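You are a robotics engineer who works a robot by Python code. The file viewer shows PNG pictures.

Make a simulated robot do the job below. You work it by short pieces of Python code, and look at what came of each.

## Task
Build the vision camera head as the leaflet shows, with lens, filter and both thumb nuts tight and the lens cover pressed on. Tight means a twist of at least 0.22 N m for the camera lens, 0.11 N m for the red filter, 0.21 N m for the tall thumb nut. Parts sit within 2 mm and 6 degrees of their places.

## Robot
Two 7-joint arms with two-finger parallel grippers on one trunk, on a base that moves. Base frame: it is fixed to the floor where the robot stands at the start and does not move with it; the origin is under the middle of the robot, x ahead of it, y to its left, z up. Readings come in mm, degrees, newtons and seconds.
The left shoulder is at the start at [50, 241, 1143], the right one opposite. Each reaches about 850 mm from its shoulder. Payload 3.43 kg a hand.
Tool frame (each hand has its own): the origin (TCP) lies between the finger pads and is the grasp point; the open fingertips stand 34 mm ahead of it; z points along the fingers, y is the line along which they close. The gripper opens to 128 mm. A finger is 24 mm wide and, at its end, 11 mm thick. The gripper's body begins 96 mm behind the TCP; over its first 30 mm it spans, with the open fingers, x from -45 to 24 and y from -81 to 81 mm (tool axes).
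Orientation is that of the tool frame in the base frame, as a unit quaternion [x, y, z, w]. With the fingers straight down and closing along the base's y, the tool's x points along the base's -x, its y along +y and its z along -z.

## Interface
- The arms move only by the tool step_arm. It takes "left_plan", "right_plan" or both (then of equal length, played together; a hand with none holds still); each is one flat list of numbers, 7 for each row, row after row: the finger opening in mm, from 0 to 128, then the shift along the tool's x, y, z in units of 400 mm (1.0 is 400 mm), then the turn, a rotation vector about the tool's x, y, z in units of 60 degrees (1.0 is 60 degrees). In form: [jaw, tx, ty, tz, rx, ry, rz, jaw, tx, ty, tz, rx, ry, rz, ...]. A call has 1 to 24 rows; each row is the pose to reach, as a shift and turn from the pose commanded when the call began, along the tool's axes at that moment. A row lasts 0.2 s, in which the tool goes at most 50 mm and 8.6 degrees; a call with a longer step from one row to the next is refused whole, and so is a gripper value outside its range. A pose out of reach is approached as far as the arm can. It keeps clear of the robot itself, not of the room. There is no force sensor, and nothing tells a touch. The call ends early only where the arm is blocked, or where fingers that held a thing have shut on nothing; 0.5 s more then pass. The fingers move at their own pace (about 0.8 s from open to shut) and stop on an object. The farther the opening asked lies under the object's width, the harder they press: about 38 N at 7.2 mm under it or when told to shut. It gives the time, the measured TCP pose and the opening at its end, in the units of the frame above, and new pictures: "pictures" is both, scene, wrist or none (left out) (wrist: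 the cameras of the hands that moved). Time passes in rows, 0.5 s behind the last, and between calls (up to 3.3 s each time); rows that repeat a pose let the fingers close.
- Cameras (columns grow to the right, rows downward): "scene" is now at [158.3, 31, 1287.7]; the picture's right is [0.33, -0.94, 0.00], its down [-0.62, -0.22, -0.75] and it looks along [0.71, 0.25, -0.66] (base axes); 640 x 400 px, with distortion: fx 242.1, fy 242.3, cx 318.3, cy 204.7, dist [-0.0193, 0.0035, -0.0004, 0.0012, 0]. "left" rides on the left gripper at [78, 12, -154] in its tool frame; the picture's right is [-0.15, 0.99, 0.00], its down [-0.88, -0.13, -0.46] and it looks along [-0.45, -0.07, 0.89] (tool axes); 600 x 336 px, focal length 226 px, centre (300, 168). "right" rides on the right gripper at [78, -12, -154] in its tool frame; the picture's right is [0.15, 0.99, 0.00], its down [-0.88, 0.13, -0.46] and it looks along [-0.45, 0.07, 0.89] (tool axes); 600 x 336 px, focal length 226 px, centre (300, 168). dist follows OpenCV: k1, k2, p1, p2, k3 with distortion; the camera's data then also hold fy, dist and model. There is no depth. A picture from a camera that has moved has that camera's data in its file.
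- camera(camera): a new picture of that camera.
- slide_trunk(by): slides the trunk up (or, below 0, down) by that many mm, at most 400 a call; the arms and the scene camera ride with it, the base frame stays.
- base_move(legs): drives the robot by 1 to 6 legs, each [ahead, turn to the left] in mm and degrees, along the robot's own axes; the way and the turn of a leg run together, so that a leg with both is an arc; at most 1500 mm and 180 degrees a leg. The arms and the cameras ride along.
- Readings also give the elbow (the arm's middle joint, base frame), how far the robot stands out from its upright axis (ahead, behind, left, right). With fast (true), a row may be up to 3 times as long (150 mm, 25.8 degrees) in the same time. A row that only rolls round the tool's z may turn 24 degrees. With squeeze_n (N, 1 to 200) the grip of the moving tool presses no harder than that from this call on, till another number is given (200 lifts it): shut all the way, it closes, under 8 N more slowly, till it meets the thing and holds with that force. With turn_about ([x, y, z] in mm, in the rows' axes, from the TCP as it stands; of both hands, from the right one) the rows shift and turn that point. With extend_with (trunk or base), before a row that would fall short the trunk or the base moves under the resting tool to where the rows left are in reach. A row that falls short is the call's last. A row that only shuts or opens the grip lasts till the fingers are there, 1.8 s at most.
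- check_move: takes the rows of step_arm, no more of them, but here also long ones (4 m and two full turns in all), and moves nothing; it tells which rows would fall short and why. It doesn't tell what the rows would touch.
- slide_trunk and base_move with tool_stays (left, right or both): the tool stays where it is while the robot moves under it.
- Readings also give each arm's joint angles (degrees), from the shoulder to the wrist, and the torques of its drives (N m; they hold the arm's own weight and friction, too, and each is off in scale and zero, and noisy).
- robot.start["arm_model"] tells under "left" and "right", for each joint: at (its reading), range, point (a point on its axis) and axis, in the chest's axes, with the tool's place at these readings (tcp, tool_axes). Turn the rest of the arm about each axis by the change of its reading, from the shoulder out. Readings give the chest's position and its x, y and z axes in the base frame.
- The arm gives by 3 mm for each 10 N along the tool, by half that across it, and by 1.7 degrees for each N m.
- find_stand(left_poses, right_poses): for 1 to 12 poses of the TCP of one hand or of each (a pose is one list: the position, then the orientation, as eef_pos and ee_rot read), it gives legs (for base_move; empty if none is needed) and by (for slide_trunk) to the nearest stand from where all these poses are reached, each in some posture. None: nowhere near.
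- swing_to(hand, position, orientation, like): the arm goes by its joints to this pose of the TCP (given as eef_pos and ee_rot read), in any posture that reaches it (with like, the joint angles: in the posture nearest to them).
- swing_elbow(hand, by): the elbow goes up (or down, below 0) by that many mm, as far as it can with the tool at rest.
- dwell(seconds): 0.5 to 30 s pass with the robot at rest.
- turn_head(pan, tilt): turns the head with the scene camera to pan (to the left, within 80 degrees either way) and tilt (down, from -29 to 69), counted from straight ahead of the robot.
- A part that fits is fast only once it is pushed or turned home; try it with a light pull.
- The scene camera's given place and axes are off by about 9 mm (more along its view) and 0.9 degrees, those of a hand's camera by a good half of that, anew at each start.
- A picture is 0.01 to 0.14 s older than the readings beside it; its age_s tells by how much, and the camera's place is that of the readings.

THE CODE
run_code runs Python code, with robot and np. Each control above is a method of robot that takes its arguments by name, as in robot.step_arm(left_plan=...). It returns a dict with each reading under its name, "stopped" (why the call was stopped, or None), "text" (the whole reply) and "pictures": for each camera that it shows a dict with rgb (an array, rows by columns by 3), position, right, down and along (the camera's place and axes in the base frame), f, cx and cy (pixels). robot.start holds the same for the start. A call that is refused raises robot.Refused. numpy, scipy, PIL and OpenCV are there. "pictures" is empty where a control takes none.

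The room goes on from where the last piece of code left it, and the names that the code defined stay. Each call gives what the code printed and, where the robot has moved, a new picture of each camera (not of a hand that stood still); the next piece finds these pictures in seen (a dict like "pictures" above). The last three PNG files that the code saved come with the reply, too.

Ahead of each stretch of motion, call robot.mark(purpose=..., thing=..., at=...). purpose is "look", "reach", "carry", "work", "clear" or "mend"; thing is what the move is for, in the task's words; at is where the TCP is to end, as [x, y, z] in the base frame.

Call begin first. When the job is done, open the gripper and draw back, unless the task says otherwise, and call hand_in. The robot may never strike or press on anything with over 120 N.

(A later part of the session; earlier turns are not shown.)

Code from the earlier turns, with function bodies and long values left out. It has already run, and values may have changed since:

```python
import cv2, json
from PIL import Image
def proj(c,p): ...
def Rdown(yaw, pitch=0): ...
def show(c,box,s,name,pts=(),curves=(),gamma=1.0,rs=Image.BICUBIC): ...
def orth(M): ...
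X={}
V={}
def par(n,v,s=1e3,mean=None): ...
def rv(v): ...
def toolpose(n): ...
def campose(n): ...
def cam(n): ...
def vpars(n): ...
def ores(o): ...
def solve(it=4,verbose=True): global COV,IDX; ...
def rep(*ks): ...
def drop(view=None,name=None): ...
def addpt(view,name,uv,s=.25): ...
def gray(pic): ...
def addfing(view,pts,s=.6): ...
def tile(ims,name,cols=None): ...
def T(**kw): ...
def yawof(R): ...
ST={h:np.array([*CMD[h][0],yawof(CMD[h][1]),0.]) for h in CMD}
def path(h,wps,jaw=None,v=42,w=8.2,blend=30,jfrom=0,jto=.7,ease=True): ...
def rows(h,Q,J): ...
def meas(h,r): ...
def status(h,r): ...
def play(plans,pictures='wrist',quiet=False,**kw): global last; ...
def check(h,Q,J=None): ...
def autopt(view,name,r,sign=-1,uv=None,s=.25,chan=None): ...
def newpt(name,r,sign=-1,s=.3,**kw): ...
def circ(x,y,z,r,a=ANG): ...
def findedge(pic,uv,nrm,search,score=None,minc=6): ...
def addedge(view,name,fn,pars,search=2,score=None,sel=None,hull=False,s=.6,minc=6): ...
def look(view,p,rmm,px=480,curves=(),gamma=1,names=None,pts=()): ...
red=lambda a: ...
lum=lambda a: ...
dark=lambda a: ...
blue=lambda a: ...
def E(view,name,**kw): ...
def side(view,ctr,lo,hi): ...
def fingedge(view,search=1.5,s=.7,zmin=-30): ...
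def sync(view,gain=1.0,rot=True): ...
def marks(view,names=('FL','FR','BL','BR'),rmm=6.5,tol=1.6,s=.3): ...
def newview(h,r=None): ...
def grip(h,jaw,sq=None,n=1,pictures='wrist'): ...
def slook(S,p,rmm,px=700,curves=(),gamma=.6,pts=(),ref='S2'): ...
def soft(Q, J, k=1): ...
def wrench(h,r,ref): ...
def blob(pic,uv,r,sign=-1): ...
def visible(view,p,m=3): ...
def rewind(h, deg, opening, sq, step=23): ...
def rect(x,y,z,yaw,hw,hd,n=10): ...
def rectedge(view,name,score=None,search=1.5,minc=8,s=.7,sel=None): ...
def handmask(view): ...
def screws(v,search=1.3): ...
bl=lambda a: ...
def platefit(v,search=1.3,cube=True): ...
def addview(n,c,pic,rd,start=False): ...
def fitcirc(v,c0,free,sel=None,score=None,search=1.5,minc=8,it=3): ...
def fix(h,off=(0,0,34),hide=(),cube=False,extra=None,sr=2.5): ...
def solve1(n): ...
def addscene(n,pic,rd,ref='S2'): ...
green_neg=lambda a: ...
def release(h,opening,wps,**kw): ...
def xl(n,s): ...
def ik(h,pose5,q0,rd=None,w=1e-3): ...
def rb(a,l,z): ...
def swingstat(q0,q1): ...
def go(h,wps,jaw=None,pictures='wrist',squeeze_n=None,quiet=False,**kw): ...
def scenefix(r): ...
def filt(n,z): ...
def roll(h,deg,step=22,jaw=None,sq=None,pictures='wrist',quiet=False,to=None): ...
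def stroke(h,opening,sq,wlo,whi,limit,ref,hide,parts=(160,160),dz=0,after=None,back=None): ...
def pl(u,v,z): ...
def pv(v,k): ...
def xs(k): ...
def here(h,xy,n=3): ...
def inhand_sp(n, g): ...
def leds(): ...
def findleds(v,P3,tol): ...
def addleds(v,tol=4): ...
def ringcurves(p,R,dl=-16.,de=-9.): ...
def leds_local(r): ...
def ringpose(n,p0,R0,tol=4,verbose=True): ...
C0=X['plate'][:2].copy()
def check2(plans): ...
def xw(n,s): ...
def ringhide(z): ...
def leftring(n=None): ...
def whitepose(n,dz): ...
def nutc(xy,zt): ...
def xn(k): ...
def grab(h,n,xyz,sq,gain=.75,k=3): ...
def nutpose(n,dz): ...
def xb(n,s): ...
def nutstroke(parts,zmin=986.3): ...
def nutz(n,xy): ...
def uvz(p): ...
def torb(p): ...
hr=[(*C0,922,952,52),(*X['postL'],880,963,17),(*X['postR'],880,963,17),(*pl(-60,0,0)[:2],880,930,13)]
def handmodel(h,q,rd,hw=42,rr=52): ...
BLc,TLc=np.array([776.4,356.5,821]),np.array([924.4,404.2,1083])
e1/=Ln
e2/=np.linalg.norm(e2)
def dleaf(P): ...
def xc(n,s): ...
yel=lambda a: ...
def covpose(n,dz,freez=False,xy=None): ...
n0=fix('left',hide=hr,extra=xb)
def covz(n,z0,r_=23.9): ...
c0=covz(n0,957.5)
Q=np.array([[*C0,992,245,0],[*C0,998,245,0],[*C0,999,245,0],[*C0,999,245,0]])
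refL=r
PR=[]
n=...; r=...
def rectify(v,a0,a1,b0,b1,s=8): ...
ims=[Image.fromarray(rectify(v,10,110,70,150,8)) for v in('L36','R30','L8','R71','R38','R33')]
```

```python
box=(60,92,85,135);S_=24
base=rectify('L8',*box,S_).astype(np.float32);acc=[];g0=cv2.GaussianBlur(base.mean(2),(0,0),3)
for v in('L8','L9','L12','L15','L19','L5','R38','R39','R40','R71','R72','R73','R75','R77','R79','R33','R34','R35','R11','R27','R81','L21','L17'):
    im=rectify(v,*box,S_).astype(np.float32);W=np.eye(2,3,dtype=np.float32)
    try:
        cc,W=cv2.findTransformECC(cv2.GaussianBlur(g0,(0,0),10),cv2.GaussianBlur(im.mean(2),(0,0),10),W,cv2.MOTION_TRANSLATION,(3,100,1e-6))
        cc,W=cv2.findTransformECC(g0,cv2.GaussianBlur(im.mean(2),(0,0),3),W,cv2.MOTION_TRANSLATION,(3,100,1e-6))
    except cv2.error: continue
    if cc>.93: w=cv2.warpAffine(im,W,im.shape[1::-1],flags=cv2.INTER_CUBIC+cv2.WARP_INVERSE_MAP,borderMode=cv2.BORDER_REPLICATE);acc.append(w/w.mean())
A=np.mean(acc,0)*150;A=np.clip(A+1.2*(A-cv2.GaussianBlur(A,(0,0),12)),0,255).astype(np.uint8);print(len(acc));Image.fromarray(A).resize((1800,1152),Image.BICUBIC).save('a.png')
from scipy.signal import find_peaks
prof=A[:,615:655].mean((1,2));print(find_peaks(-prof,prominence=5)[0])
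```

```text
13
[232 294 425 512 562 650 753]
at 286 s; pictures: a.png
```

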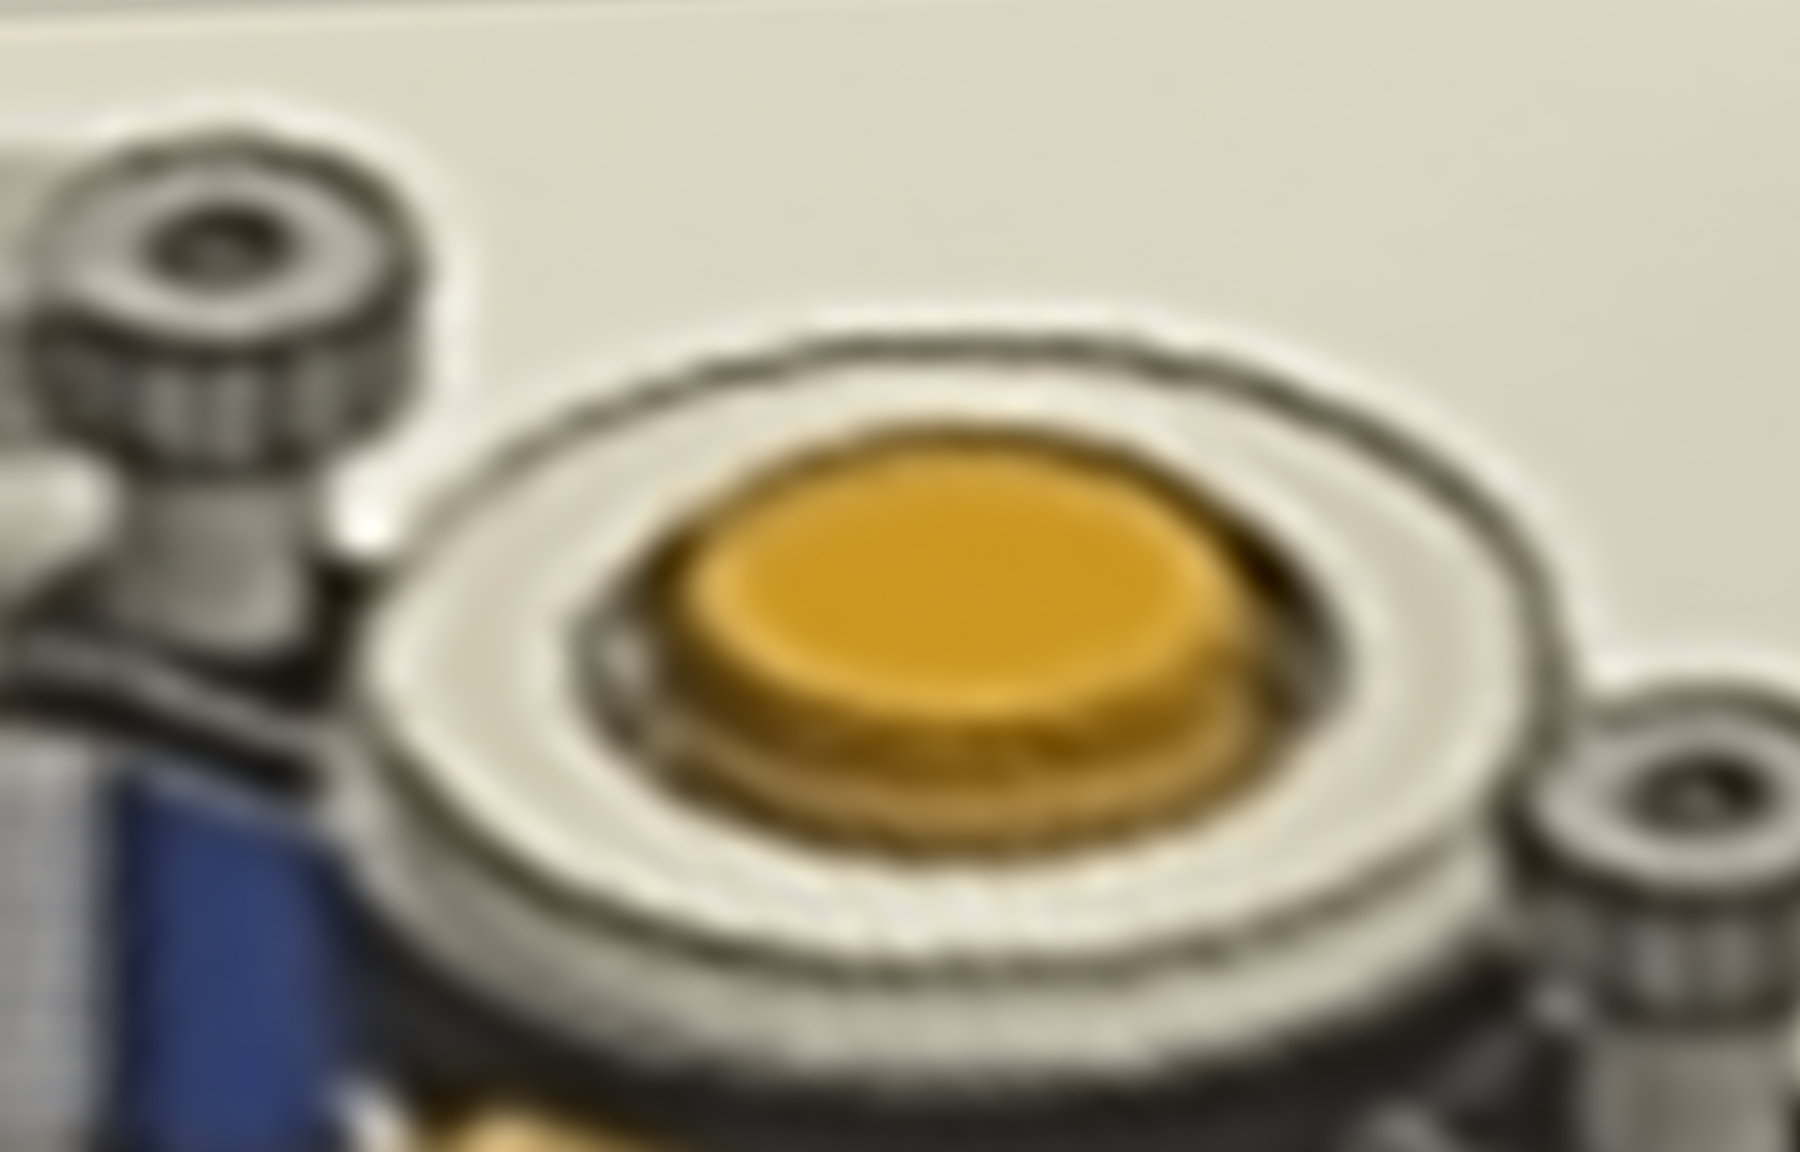

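```python
Q=np.array([[*C0,988,245,0],[*C0,996,245,0],[*C0,997,245,0],[*C0,997,245,0]]);r=play({'left':(Q,np.array([0,0,0,58.]))},'wrist')
assert r['left_width']>55
n=fix('left',hide=hr,extra=xb);covz(n,957.3);sync(n,.6)
r=go('left',[(*C0,986.2,245)],v=7);n1=fix('left',hide=hr,extra=xb);covz(n1,957.3)
r=grip('left',0,2.5,2);refL=r;n2=fix('left',hide=hr,extra=xb);covz(n2,957.3)
print(r['left_width'])
```

```text
left t 287.7 stop None cmd [569.21 278.46 997.   245.     0.  ] dp [1.92 0.18 0.02] dr [0.14 0.   0.29] w 58.1 
   q [104.3, 43.6, -87.3, 123.4, -74.4, 94.8, 148.1] tau [10.17, -1.0, 5.27, -1.1, -0.01, -0.06, -0.06] chest z 1142.2
L46 tcp [571.02 278.36 996.9 ] part [571.   278.42 962.9 ] tilt [-0.03  0.1 ] yaw -114.91 [('BL', 12), ('BR', 12), ('plate', 22)]
   cover top by far rim 957.55 (24, 0.25)
left t 289.0 stop None cmd [569.21 278.46 986.2  245.     0.  ] dp [-0.02 -0.63 -0.04] dr [0.15 0.11 0.22] w 58.1 
   q [103.1, 43.8, -88.1, 124.4, -75.9, 93.7, 148.6] tau [9.87, -0.41, 5.29, -0.92, 0.0, -0.08, -0.04] chest z 1142.2
L47 tcp [569.69 277.95 986.03] part [569.66 278.05 952.03] tilt [-0.05  0.16] yaw -114.90 [('BL', 12), ('BR', 12), ('plate', 22)]
   cover top by far rim 958.04 (24, 0.09)
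left t 290.9 stop None cmd [569.21 278.46 986.2  245.     0.  ] dp [-0.16 -0.58 -0.2 ] dr [0.14 0.21 0.22] w 48.0 
   q [103.0, 43.8, -88.1, 124.4, -75.9, 93.8, 148.5] tau [10.35, -0.36, 5.41, -1.18, -0.17, -0.12, -0.05] chest z 1142.2
L48 tcp [569.37 277.99 985.85] part [569.27 278.09 951.85] tilt [-0.17  0.16] yaw -114.87 [('BL', 12), ('BR', 12), ('plate', 22)]
   cover top by far rim 958.01 (24, 0.14)
48.0
at 291 s; pictures: scene, left
```

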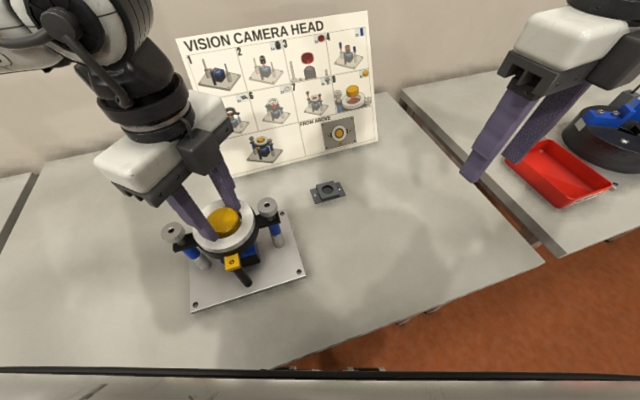

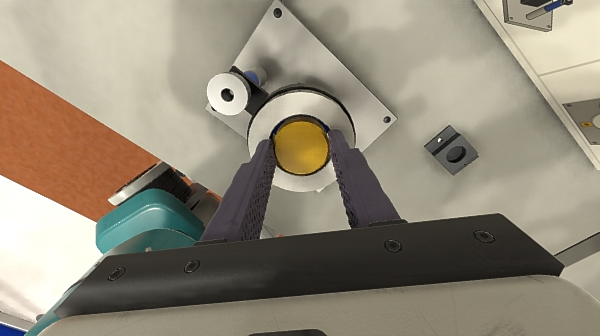

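```python
r=go('left',[(*C0,989.7,245)],v=4);wrench('left',r,refL);n3=fix('left',hide=hr,extra=xb);covz(n3,958.5)
tile([look(k,[*C0,955],45,800,gamma=.8,curves=[circ(*C0,958,23.9)]) for k in(n2,n3)],'a.png')
```

```text
left t 292.2 stop None cmd [569.21 278.46 989.7  245.     0.  ] dp [-1.47  0.76  0.24] dr [0.02 0.14 0.21] w 47.9 
   q [103.4, 43.9, -87.8, 124.3, -75.4, 94.1, 148.4] tau [9.77, -0.91, 5.08, -1.49, -0.13, -0.05, -0.13] chest z 1142.2
   force on hand [-0.2  0.2  1.5] tau7 -0.13
L49 tcp [568.73 279.15 989.44] part [568.71 279.16 955.44] tilt [-0.03  0.02] yaw -114.92 [('BL', 12), ('BR', 12), ('plate', 23)]
   cover top by far rim 960.14 (24, 0.26)
at 292 s; pictures: scene, left, a.png
```

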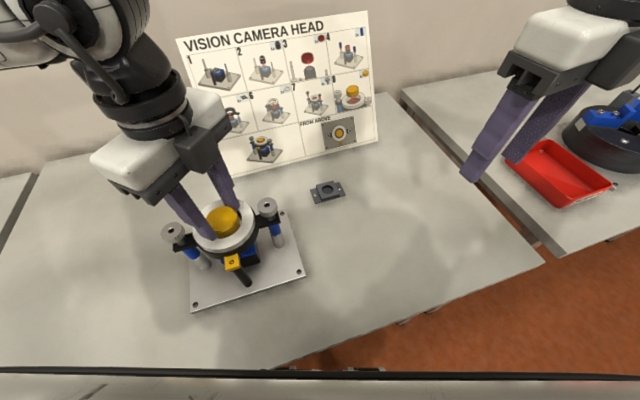

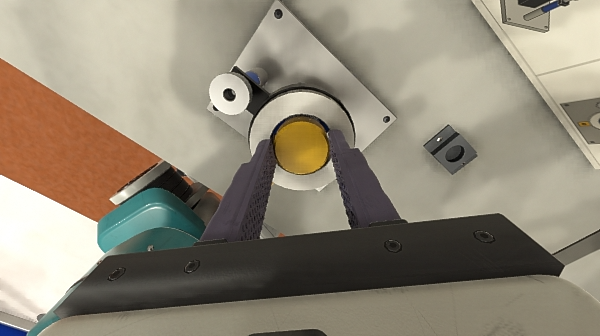

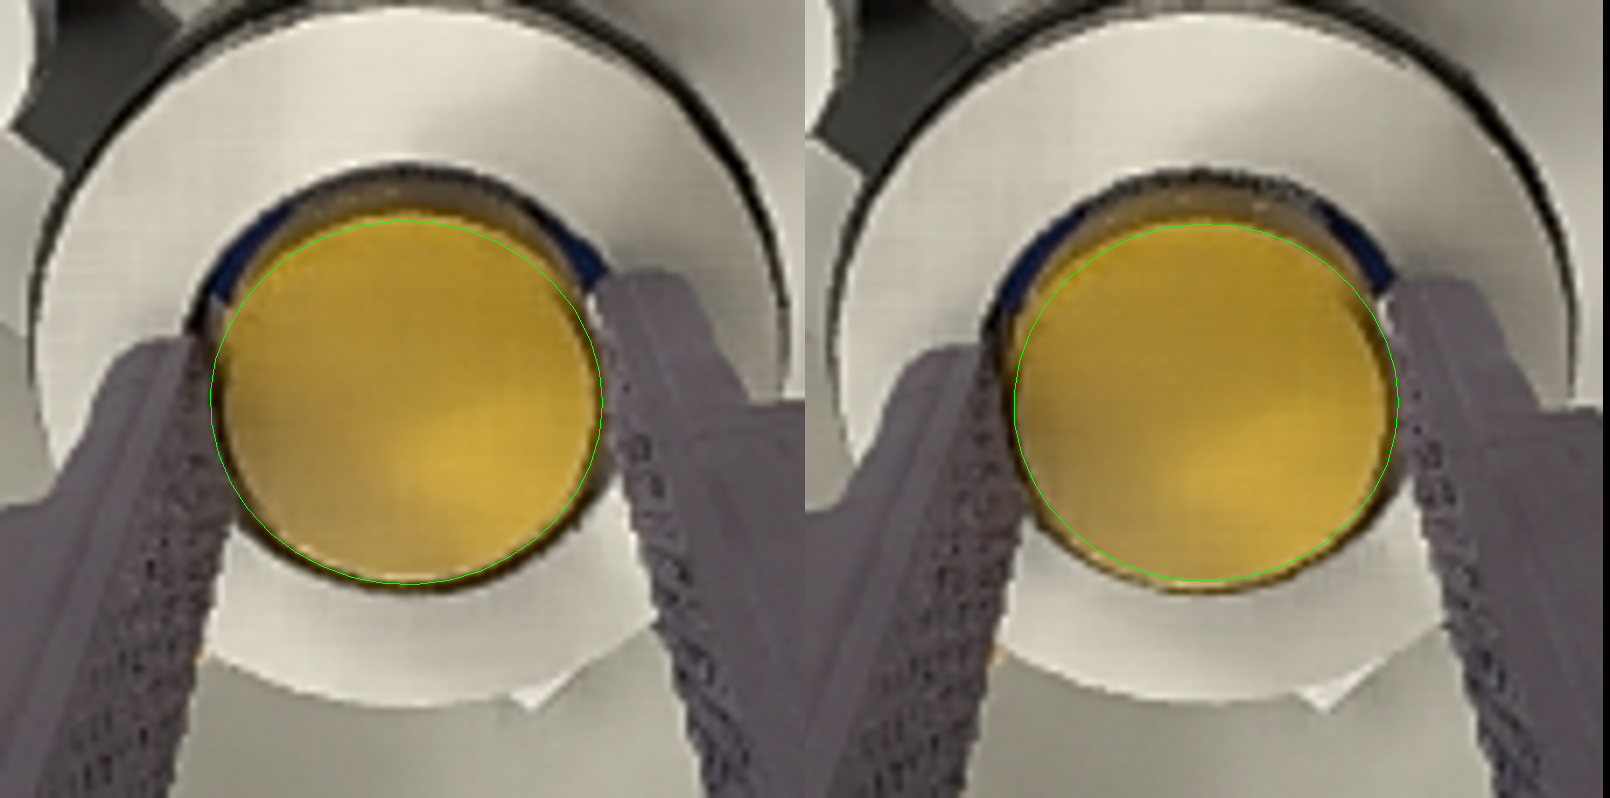

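```python
robot.mark(purpose='mend',thing='lens cover',at=[*C0,985.5])
dzc=toolpose(n2)[0][2]-957.85
r=go('left',[(*C0,997,245)],v=6,squeeze_n=18,pictures='both');refL=r
n=fix('left',hide=hr,extra=xb,off=(0,0,dzc+16));x,cv=covpose(n,dzc);covpose(n2,dzc);print(C0,'from the grasp',toolpose(n2)[1].T@(np.r_[C0,957.85]-toolpose(n2)[0]))
tile([look(n,[*C0,955],50,900,curves=cv,gamma=.8),show(r['pictures']['scene'],(175,170,275,270),9,None)],'a.png')
```

```text
left t 293.1 stop None cmd [569.21 278.46 997.   245.     0.  ] dp [-0.91  0.54 -0.89] dr [0.14 0.09 0.29] w 47.2 
   q [104.0, 43.9, -87.1, 124.2, -74.4, 94.8, 148.5] tau [10.37, -0.49, 5.35, -1.41, 0.08, 0.02, -0.09] chest z 1142.2
L50 tcp [568.08 278.91 995.73] part [567.96 279.01 951.72] tilt [-0.15  0.13] yaw -114.89 [('BL', 12), ('BR', 12), ('plate', 23)]
   cover in tool [ 1.28  0.55 28.   24.1 ] res 0.32 bottom at [569.   279.94 951.72]
   cover in tool [-1.52  0.18 28.   22.49] res 0.36 bottom at [568.76 276.66 941.85]
[569.21 278.46] from the grasp [ 0.32 -0.23 28.  ]
at 293 s; pictures: scene, left, a.png
```

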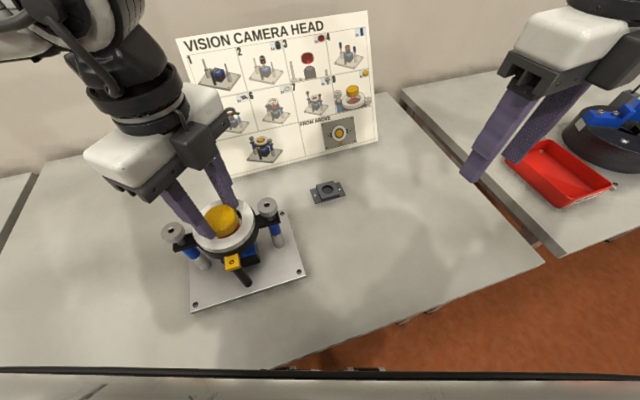

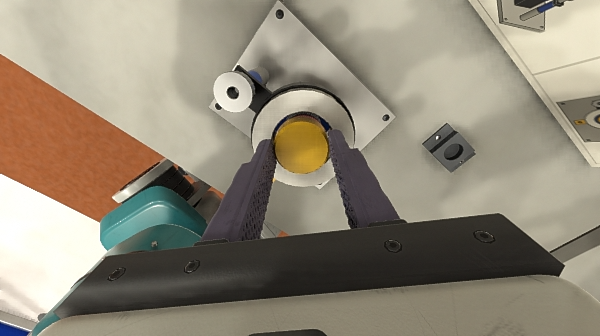

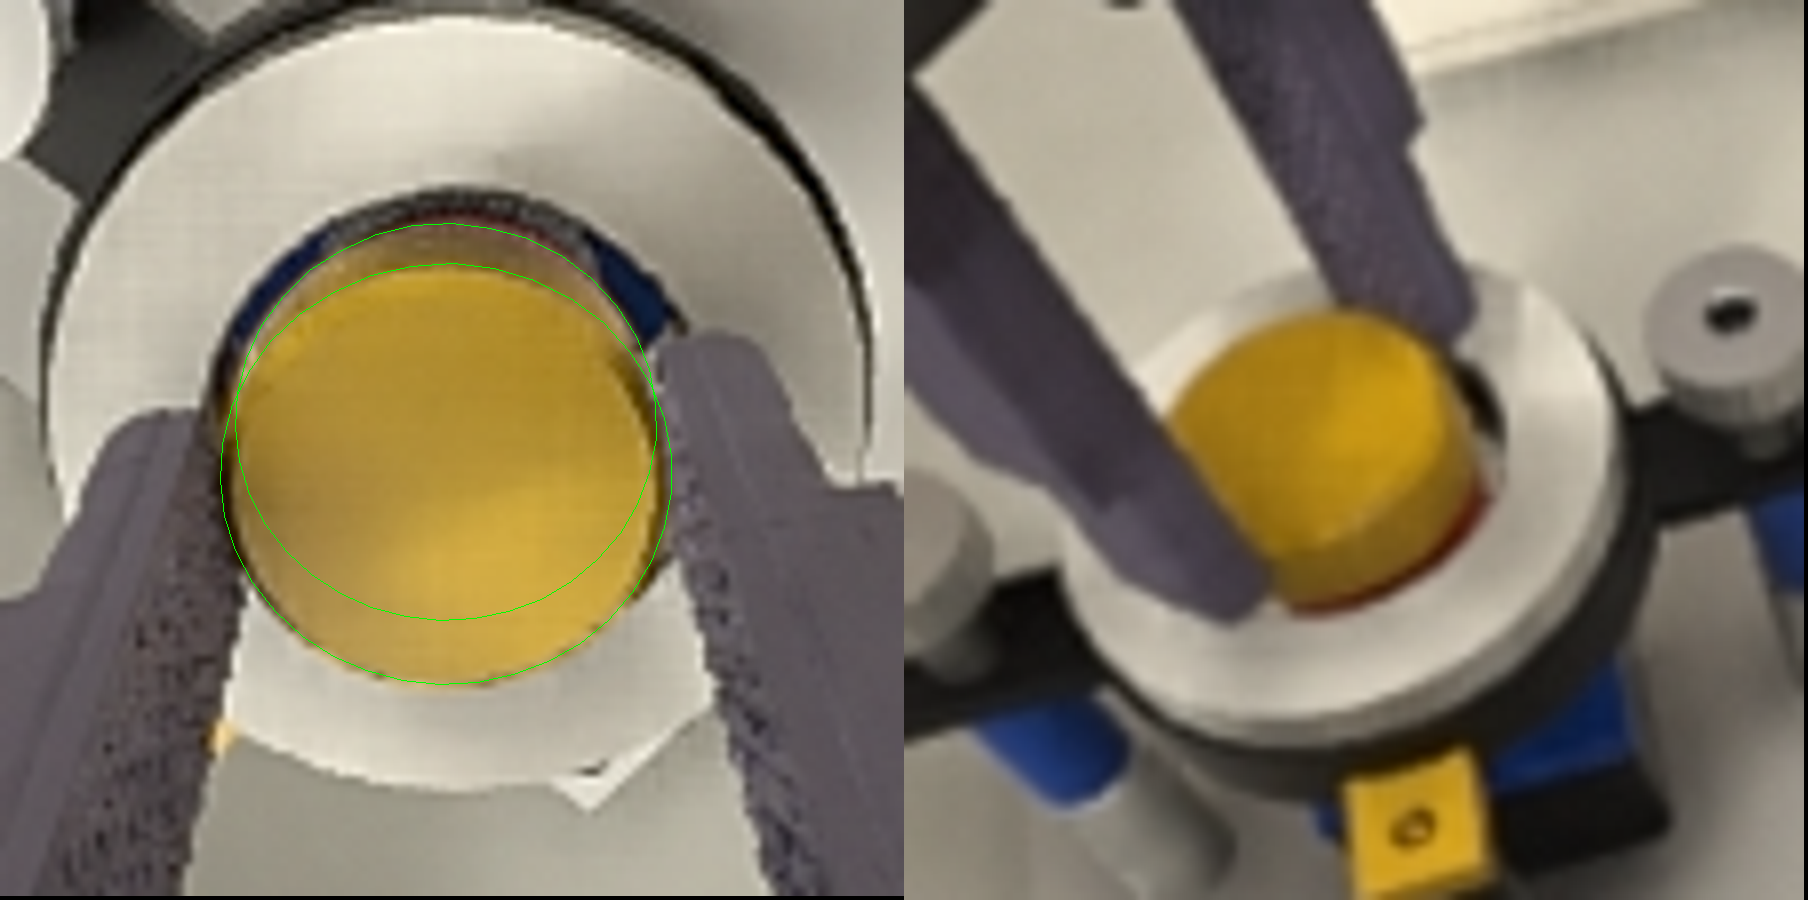

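```python
sync(n,.7);off=np.array([.45,0.1,dzc+16]);tg=C0-(Rdown(245).as_matrix()@off)[:2]
r=go('left',[(*tg,990.5,245)],v=4,squeeze_n=200);wrench('left',r,refL);n=fix('left',hide=hr,extra=xb,off=off);p,R=toolpose(n);print('off by',(p+R@off)[:2]-C0)
for k in('L38','L39','L40','L48','L49','L50',n):
    p,R=toolpose(k);dz_=27.31 if k<'L45' else dzc;a=fitcirc(k,[*p[:2],p[2]-dz_,23.9],[0,1],side(k,p,.3,1),yel,2.5,15);print(k,R.T@(a[0][:3]-p),a[1:])
```

```text
left t 294.4 stop None cmd [568.93 278.09 990.5  245.     0.  ] dp [-0.65 -0.75 -0.08] dr [0.05 0.12 0.13] w 46.9 
   q [103.5, 43.6, -87.5, 124.3, -75.2, 94.3, 148.8] tau [10.18, -0.42, 5.44, -1.04, 0.03, -0.09, -0.04] chest z 1142.2
   force on hand [0.2 0.3 0.3] tau7 -0.04
L51 tcp [568.31 277.44 990.47] part [568.49 277.86 946.47] tilt [-0.12  0.07] yaw -114.98 [('BL', 12), ('BR', 12), ('plate', 23)]
off by [-0.72 -0.6 ]
L38 [-1.05  0.05 27.31] (30, 0.17)
L39 [-1.12  0.15 27.31] (30, 0.13)
L40 [-1.44 -0.03 27.31] (30, 0.11)
L48 [ 0.24  0.19 28.  ] (29, 0.16)
L49 [ 0.37  0.37 28.  ] (29, 0.15)
L50 [ 0.85  0.48 28.  ] (28, 0.13)
L51 [ 0.72  0.3  28.  ] (28, 0.13)
at 294 s; pictures: scene, left
```

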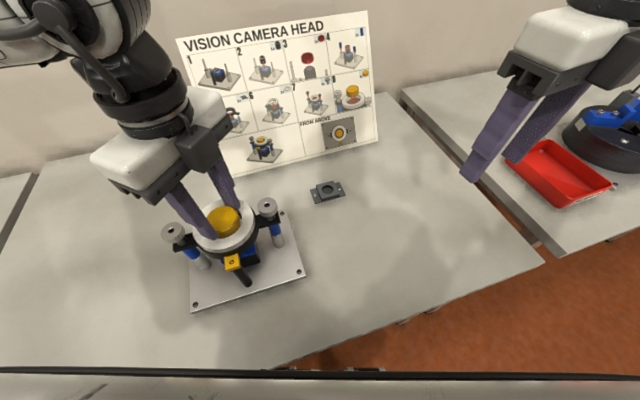

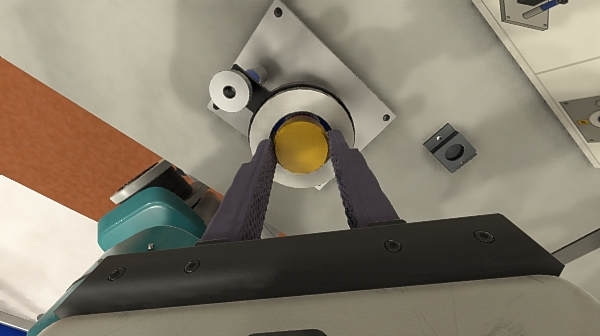

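```python
off=np.array([.75,0.2,dzc+16]);tg=ST['left'][:2]+[.35,.25]
def covstate(n):
    p,R=toolpose(n);a=fitcirc(n,[*p[:2],p[2]-dzc,23.9],[0,1],side(n,p,.3,1),yel,2.5,15);print('   in hand',R.T@(a[0][:3]-p),'off by',(p+R@off)[:2]-C0,'top %.2f'%(p[2]-dzc))
for z in(983,978):
    r=go('left',[(*tg,z,245)],v=4);wrench('left',r,refL);n=fix('left',hide=hr,extra=xb,off=off);covstate(n);covz(n,957)
    if toolpose(n)[0][2]<984.6: break
```

```text
left t 295.7 stop None cmd [569.28 278.34 983.   245.     0.  ] dp [-0.76 -0.02  2.62] dr [ 0.22 -0.02  0.24] w 46.9 
   q [102.9, 43.6, -87.9, 124.4, -76.1, 94.0, 148.7] tau [8.13, -2.14, 3.73, -0.87, 0.03, -0.9, -0.03] chest z 1142.3
   force on hand [-0.3  3.6  8.5] tau7 -0.03
L52 tcp [568.96 278.18 985.57] part [569.51 278.93 941.57] tilt [0.07 0.2 ] yaw -114.92 [('BL', 12), ('BR', 12), ('plate', 22)]
   in hand [ 0.29  0.25 28.  ] off by [0.3  0.47] top 957.57
   cover top by far rim 957.6 (24, 0.19)
left t 296.9 stop None cmd [569.28 278.34 978.   245.     0.  ] dp [-0.8   0.48  7.44] dr [-0.02 -0.33  0.04] w 46.9 
   q [102.7, 44.1, -87.8, 124.7, -76.5, 93.6, 148.4] tau [4.25, -1.82, 1.05, 0.17, -0.33, -1.0, -0.18] chest z 1143.7
   force on hand [-1.2  3.9 20.4] tau7 -0.18
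L53 tcp [568.62 278.72 985.39] part [569.37 279.3  941.39] tilt [ 0.33 -0.03] yaw -114.90 [('BL', 12), ('BR', 12), ('plate', 22)]
   in hand [ 0.19  0.24 28.  ] off by [0.15 0.84] top 957.39
   cover top by far rim 956.99 (24, 0.13)
at 297 s; pictures: scene, left
```

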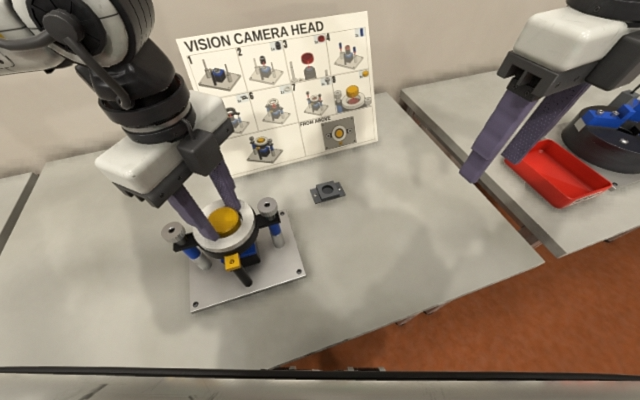

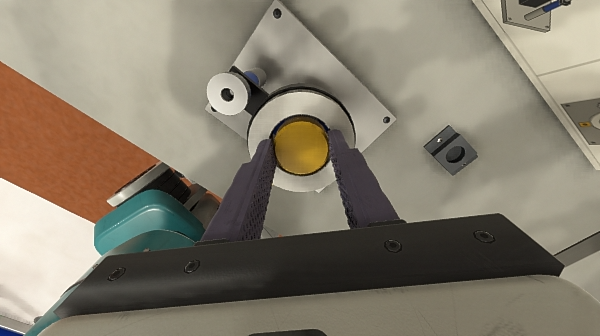

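```python
free=dict(refL);free['left_joint torques']=np.mean([V[k]['rd']['left_joint torques'] for k in('L39','L42','L46','L47','L50','L51')],0).tolist();print(free['left_joint torques'])
for k in('L40','L41','L48','L49','L50','L51'): print(k,end='');wrench('left',V[k]['rd'],free)
robot.mark(purpose='work',thing='lens cover',at=[*C0,986])
for z in(985,986,987):
    r=play({'left':(np.array([[*tg,z,245,0]]),np.zeros(1))});f=wrench('left',r,free);n=fix('left',hide=hr,extra=xb,off=off);covstate(n);covz(n,957)
    if f[2]<-1.3 or toolpose(n)[0][2]>986.3: break
```

```text
[10.066666666666666, -0.7200000000000001, 5.3149999999999995, -1.1666666666666667, 0.013333333333333334, -0.065, -0.045000000000000005]
L40   force on hand [1.9 0.9 3.8] tau7 -0.13
L41   force on hand [0.7 0.2 3.1] tau7 -0.1
L48   force on hand [-0.6 -0.1 -0.3] tau7 -0.05
L49   force on hand [-0.7  0.1  1.2] tau7 -0.13
L50   force on hand [-0.  -0.4 -0.8] tau7 -0.09
L51   force on hand [ 0.1 -0.1 -0.5] tau7 -0.04
left t 297.3 stop None cmd [569.28 278.34 985.   245.     0.  ] dp [-1.02  0.24  0.22] dr [-0.23 -0.17 -0.06] w 46.9 
   q [102.8, 44.1, -87.7, 124.7, -76.2, 93.7, 148.3] tau [9.39, -0.7, 4.97, -1.44, -0.57, -0.43, -0.14] chest z 1143.0
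   force on hand [-2.1  1.1  3.3] tau7 -0.14
L54 tcp [568.81 278.46 985.28] part [569.49 278.86 941.28] tilt [ 0.24 -0.25] yaw -115.19 [('BL', 12), ('BR', 12), ('plate', 22)]
   in hand [ 0.23  0.38 28.  ] off by [0.28 0.4 ] top 957.28
   cover top by far rim 957.39 (24, 0.13)
left t 297.5 stop None cmd [569.28 278.34 986.   245.     0.  ] dp [-1.02  0.26 -0.78] dr [-0.22 -0.14 -0.08] w 46.9 
   q [102.7, 44.1, -87.7, 124.7, -76.2, 93.7, 148.2] tau [10.33, -0.64, 5.76, -1.68, -0.43, -0.27, -0.14] chest z 1143.2
   force on hand [-1.7  0.6 -0.2] tau7 -0.14
L55 tcp [568.9  278.39 985.34] part [569.57 278.78 941.34] tilt [ 0.23 -0.26] yaw -115.27 [('BL', 12), ('BR', 12), ('plate', 22)]
   in hand [ 0.28  0.37 28.  ] off by [0.36 0.33] top 957.34
   cover top by far rim 957.45 (24, 0.13)
left t 297.9 stop None cmd [569.28 278.34 987.   245.     0.  ] dp [-0.38  0.27 -1.29] dr [-0.31 -0.06 -0.16] w 46.9 
   q [102.7, 44.3, -87.7, 124.7, -76.1, 93.6, 148.1] tau [11.54, 0.23, 6.78, -1.9, -0.62, 0.43, -0.17] chest z 1143.3
   force on hand [-1.8 -1.9 -5. ] tau7 -0.17
L56 tcp [569.18 278.5  985.62] part [569.74 278.84 941.62] tilt [ 0.08 -0.33] yaw -115.23 [('BL', 12), ('BR', 12), ('plate', 22)]
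   in hand [ 0.23  0.27 28.  ] off by [0.53 0.39] top 957.62
   cover top by far rim 957.53 (24, 0.13)
at 298 s; pictures: scene
```

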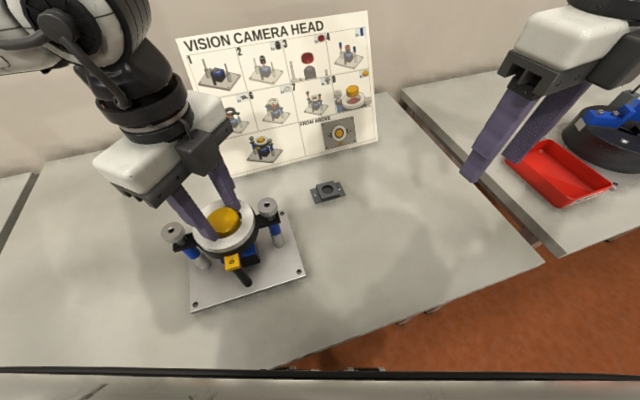

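```python
r=play({'left':(np.array([[*tg,982,245,0],[*tg,977,245,0]]),np.zeros(2))});wrench('left',r,free);n=fix('left',hide=hr,extra=xb,off=off);covz(n,957)
robot.mark(purpose='clear',thing='lens cover',at=[560,440,1070])
r=play({'left':(np.array([[*tg,982,245,0],[*tg,985.2,245,0],[*tg,985.2,245,0]]),np.array([0,0,64.]))});wrench('left',r,free);n=fix('left',hide=hr,extra=xb);covz(n,957)
assert r['left_width']>58
nA=n
r=go('left',[(*tg,1045,245),(550,430,1070,215)],blend=25,pictures='both');n=fix('left',hide=hr,extra=xb);covz(n,957);SF=r['pictures']['scene']
print('cover',fitcirc(n,[*C0,957.4,23.9],[0,1],side(n,C0,0,1),yel,2.5,15))
print('white',fitcirc(n,[*C0,950,47.06],[0,1],side(n,C0,-1,.3),lum,1.5,10))
cv=[circ(*C0,957.4,23.9),circ(*C0,950,47),circ(*C0,922.3,50)]+[circ(*X['post'+k],z,r_) for k in'LR' for z,r_ in((962.5,15),(881,10))]
tile([look(n,[*C0,925],100,900,curves=cv,gamma=.8),show(SF,(150,165,300,315),6,None),look(nA,[*C0,955],45,900,gamma=.8,curves=cv[:1]),look(n,[*C0,925],100,900,gamma=.8)],'a.png',2)
```

```text
left t 298.5 stop None cmd [569.28 278.34 977.   245.     0.  ] dp [-0.47 -0.11  8.27] dr [-0.13 -0.16 -0.11] w 46.9 
   q [102.4, 44.1, -87.7, 124.6, -76.5, 93.6, 148.1] tau [4.75, -2.08, 1.02, -0.94, -1.04, -0.83, -0.12] chest z 1144.2
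   force on hand [-4.   3.  20.1] tau7 -0.12
L57 tcp [569.02 278.   985.31] part [569.66 278.46 941.31] tilt [ 0.18 -0.17] yaw -115.27 [('BL', 12), ('BR', 12), ('plate', 22)]
   cover top by far rim 957.92 (24, 0.13)
left t 299.5 stop None cmd [569.28 278.34 985.2  245.     0.  ] dp [0.38 0.85 0.29] dr [-0.19 -0.17 -0.06] w 64.1 
   q [102.5, 44.3, -87.6, 124.7, -76.4, 93.8, 148.2] tau [9.42, -0.82, 4.95, -0.7, -0.02, -0.05, -0.04] chest z 1143.5
   force on hand [0.3 0.1 1.7] tau7 -0.04
L58 tcp [570.02 279.27 985.03] part [570.13 279.17 951.03] tilt [ 0.19 -0.16] yaw -115.14 [('BL', 12), ('BR', 12), ('plate', 21)]
   cover top by far rim 957.55 (24, 0.19)
left t 301.5 stop None cmd [ 550.  430. 1070.  215.    0.] dp [0.64 0.21 0.5 ] dr [ 0.13 -0.09 -0.04] w 64.2 
   q [108.0, 70.4, -75.2, 124.1, -66.0, 112.1, 96.3] tau [7.75, -2.86, 4.61, -2.03, -0.03, 0.03, -0.02] chest z 1142.8
L59 tcp [ 550.66  430.1  1070.46] part [ 550.72  430.17 1036.46] tilt [0.1  0.12] yaw -145.17 [('FL', 12), ('BL', 12), ('BR', 12), ('plate', 4)]
   cover top by far rim 956.5 (24, 0.12)
cover (array([569.54, 279.07, 957.4 ,  23.9 ]), 35, 0.12)
white (array([568.94, 278.08, 950.  ,  47.06]), 28, 0.12)
at 302 s; pictures: scene, left, a.png
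```

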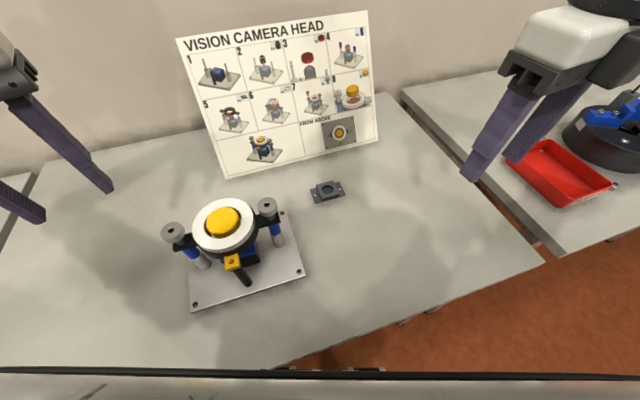

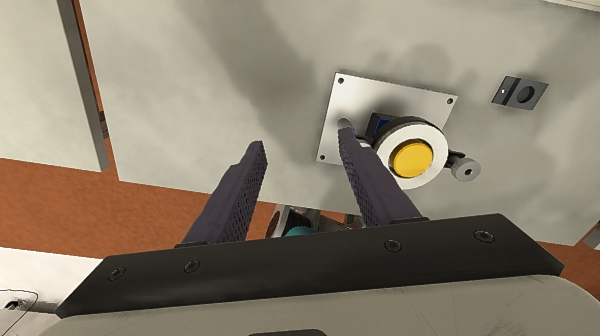

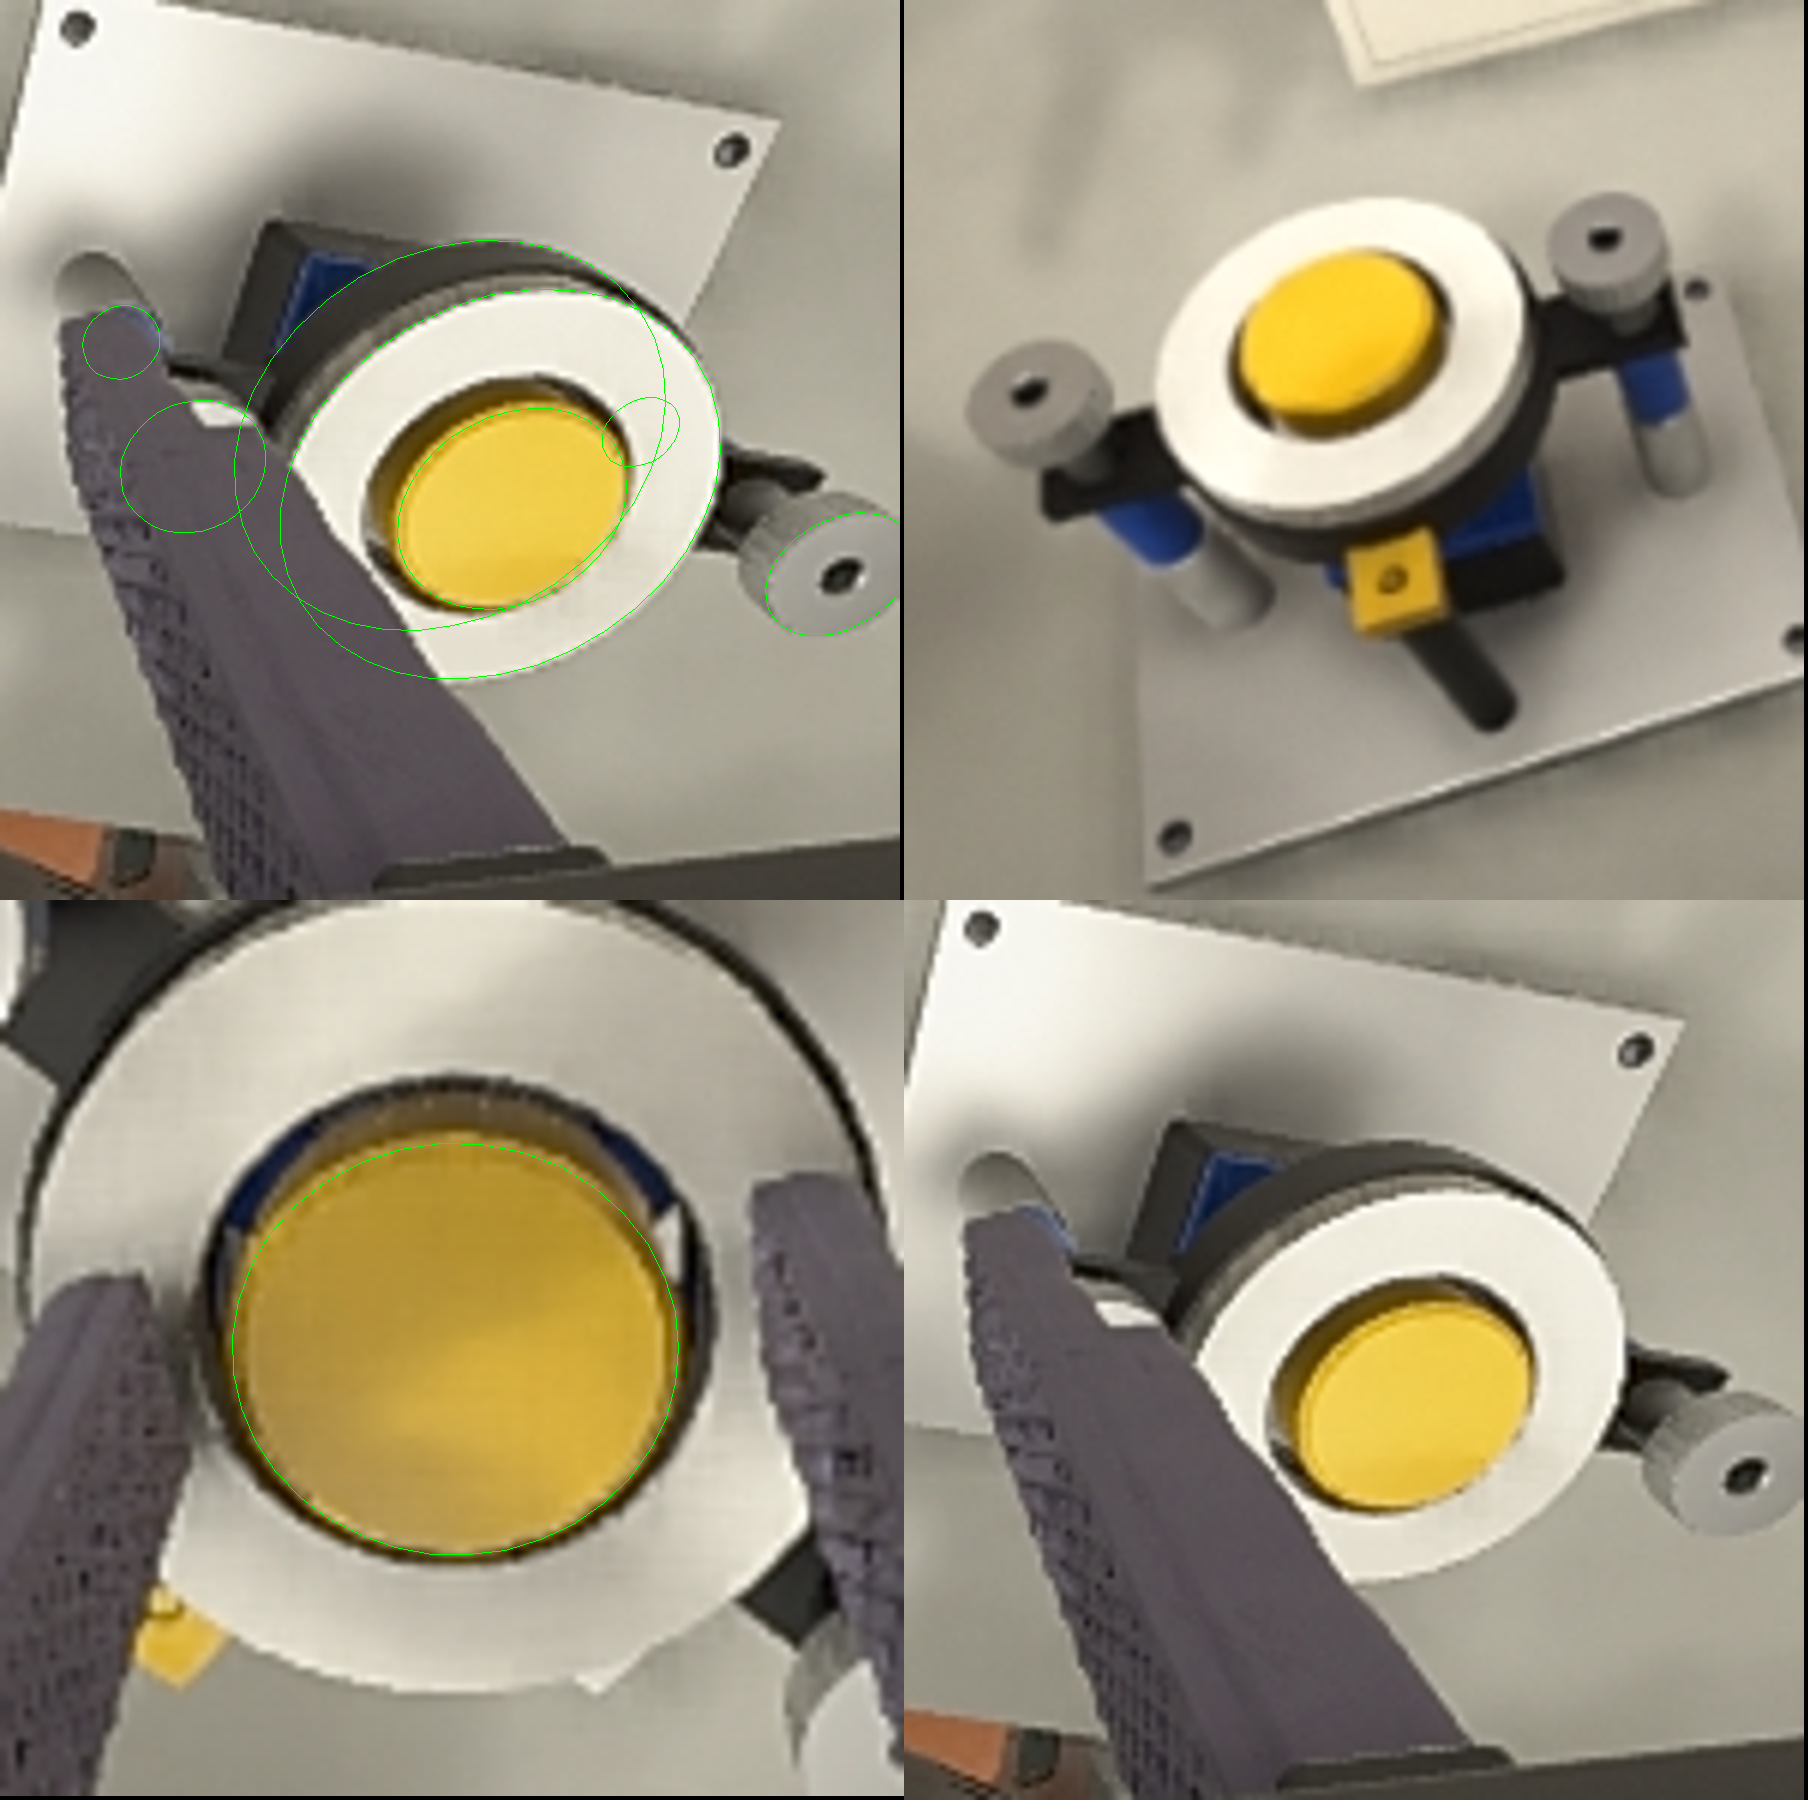

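Request:
hand_in()

```text
Handed in.
```

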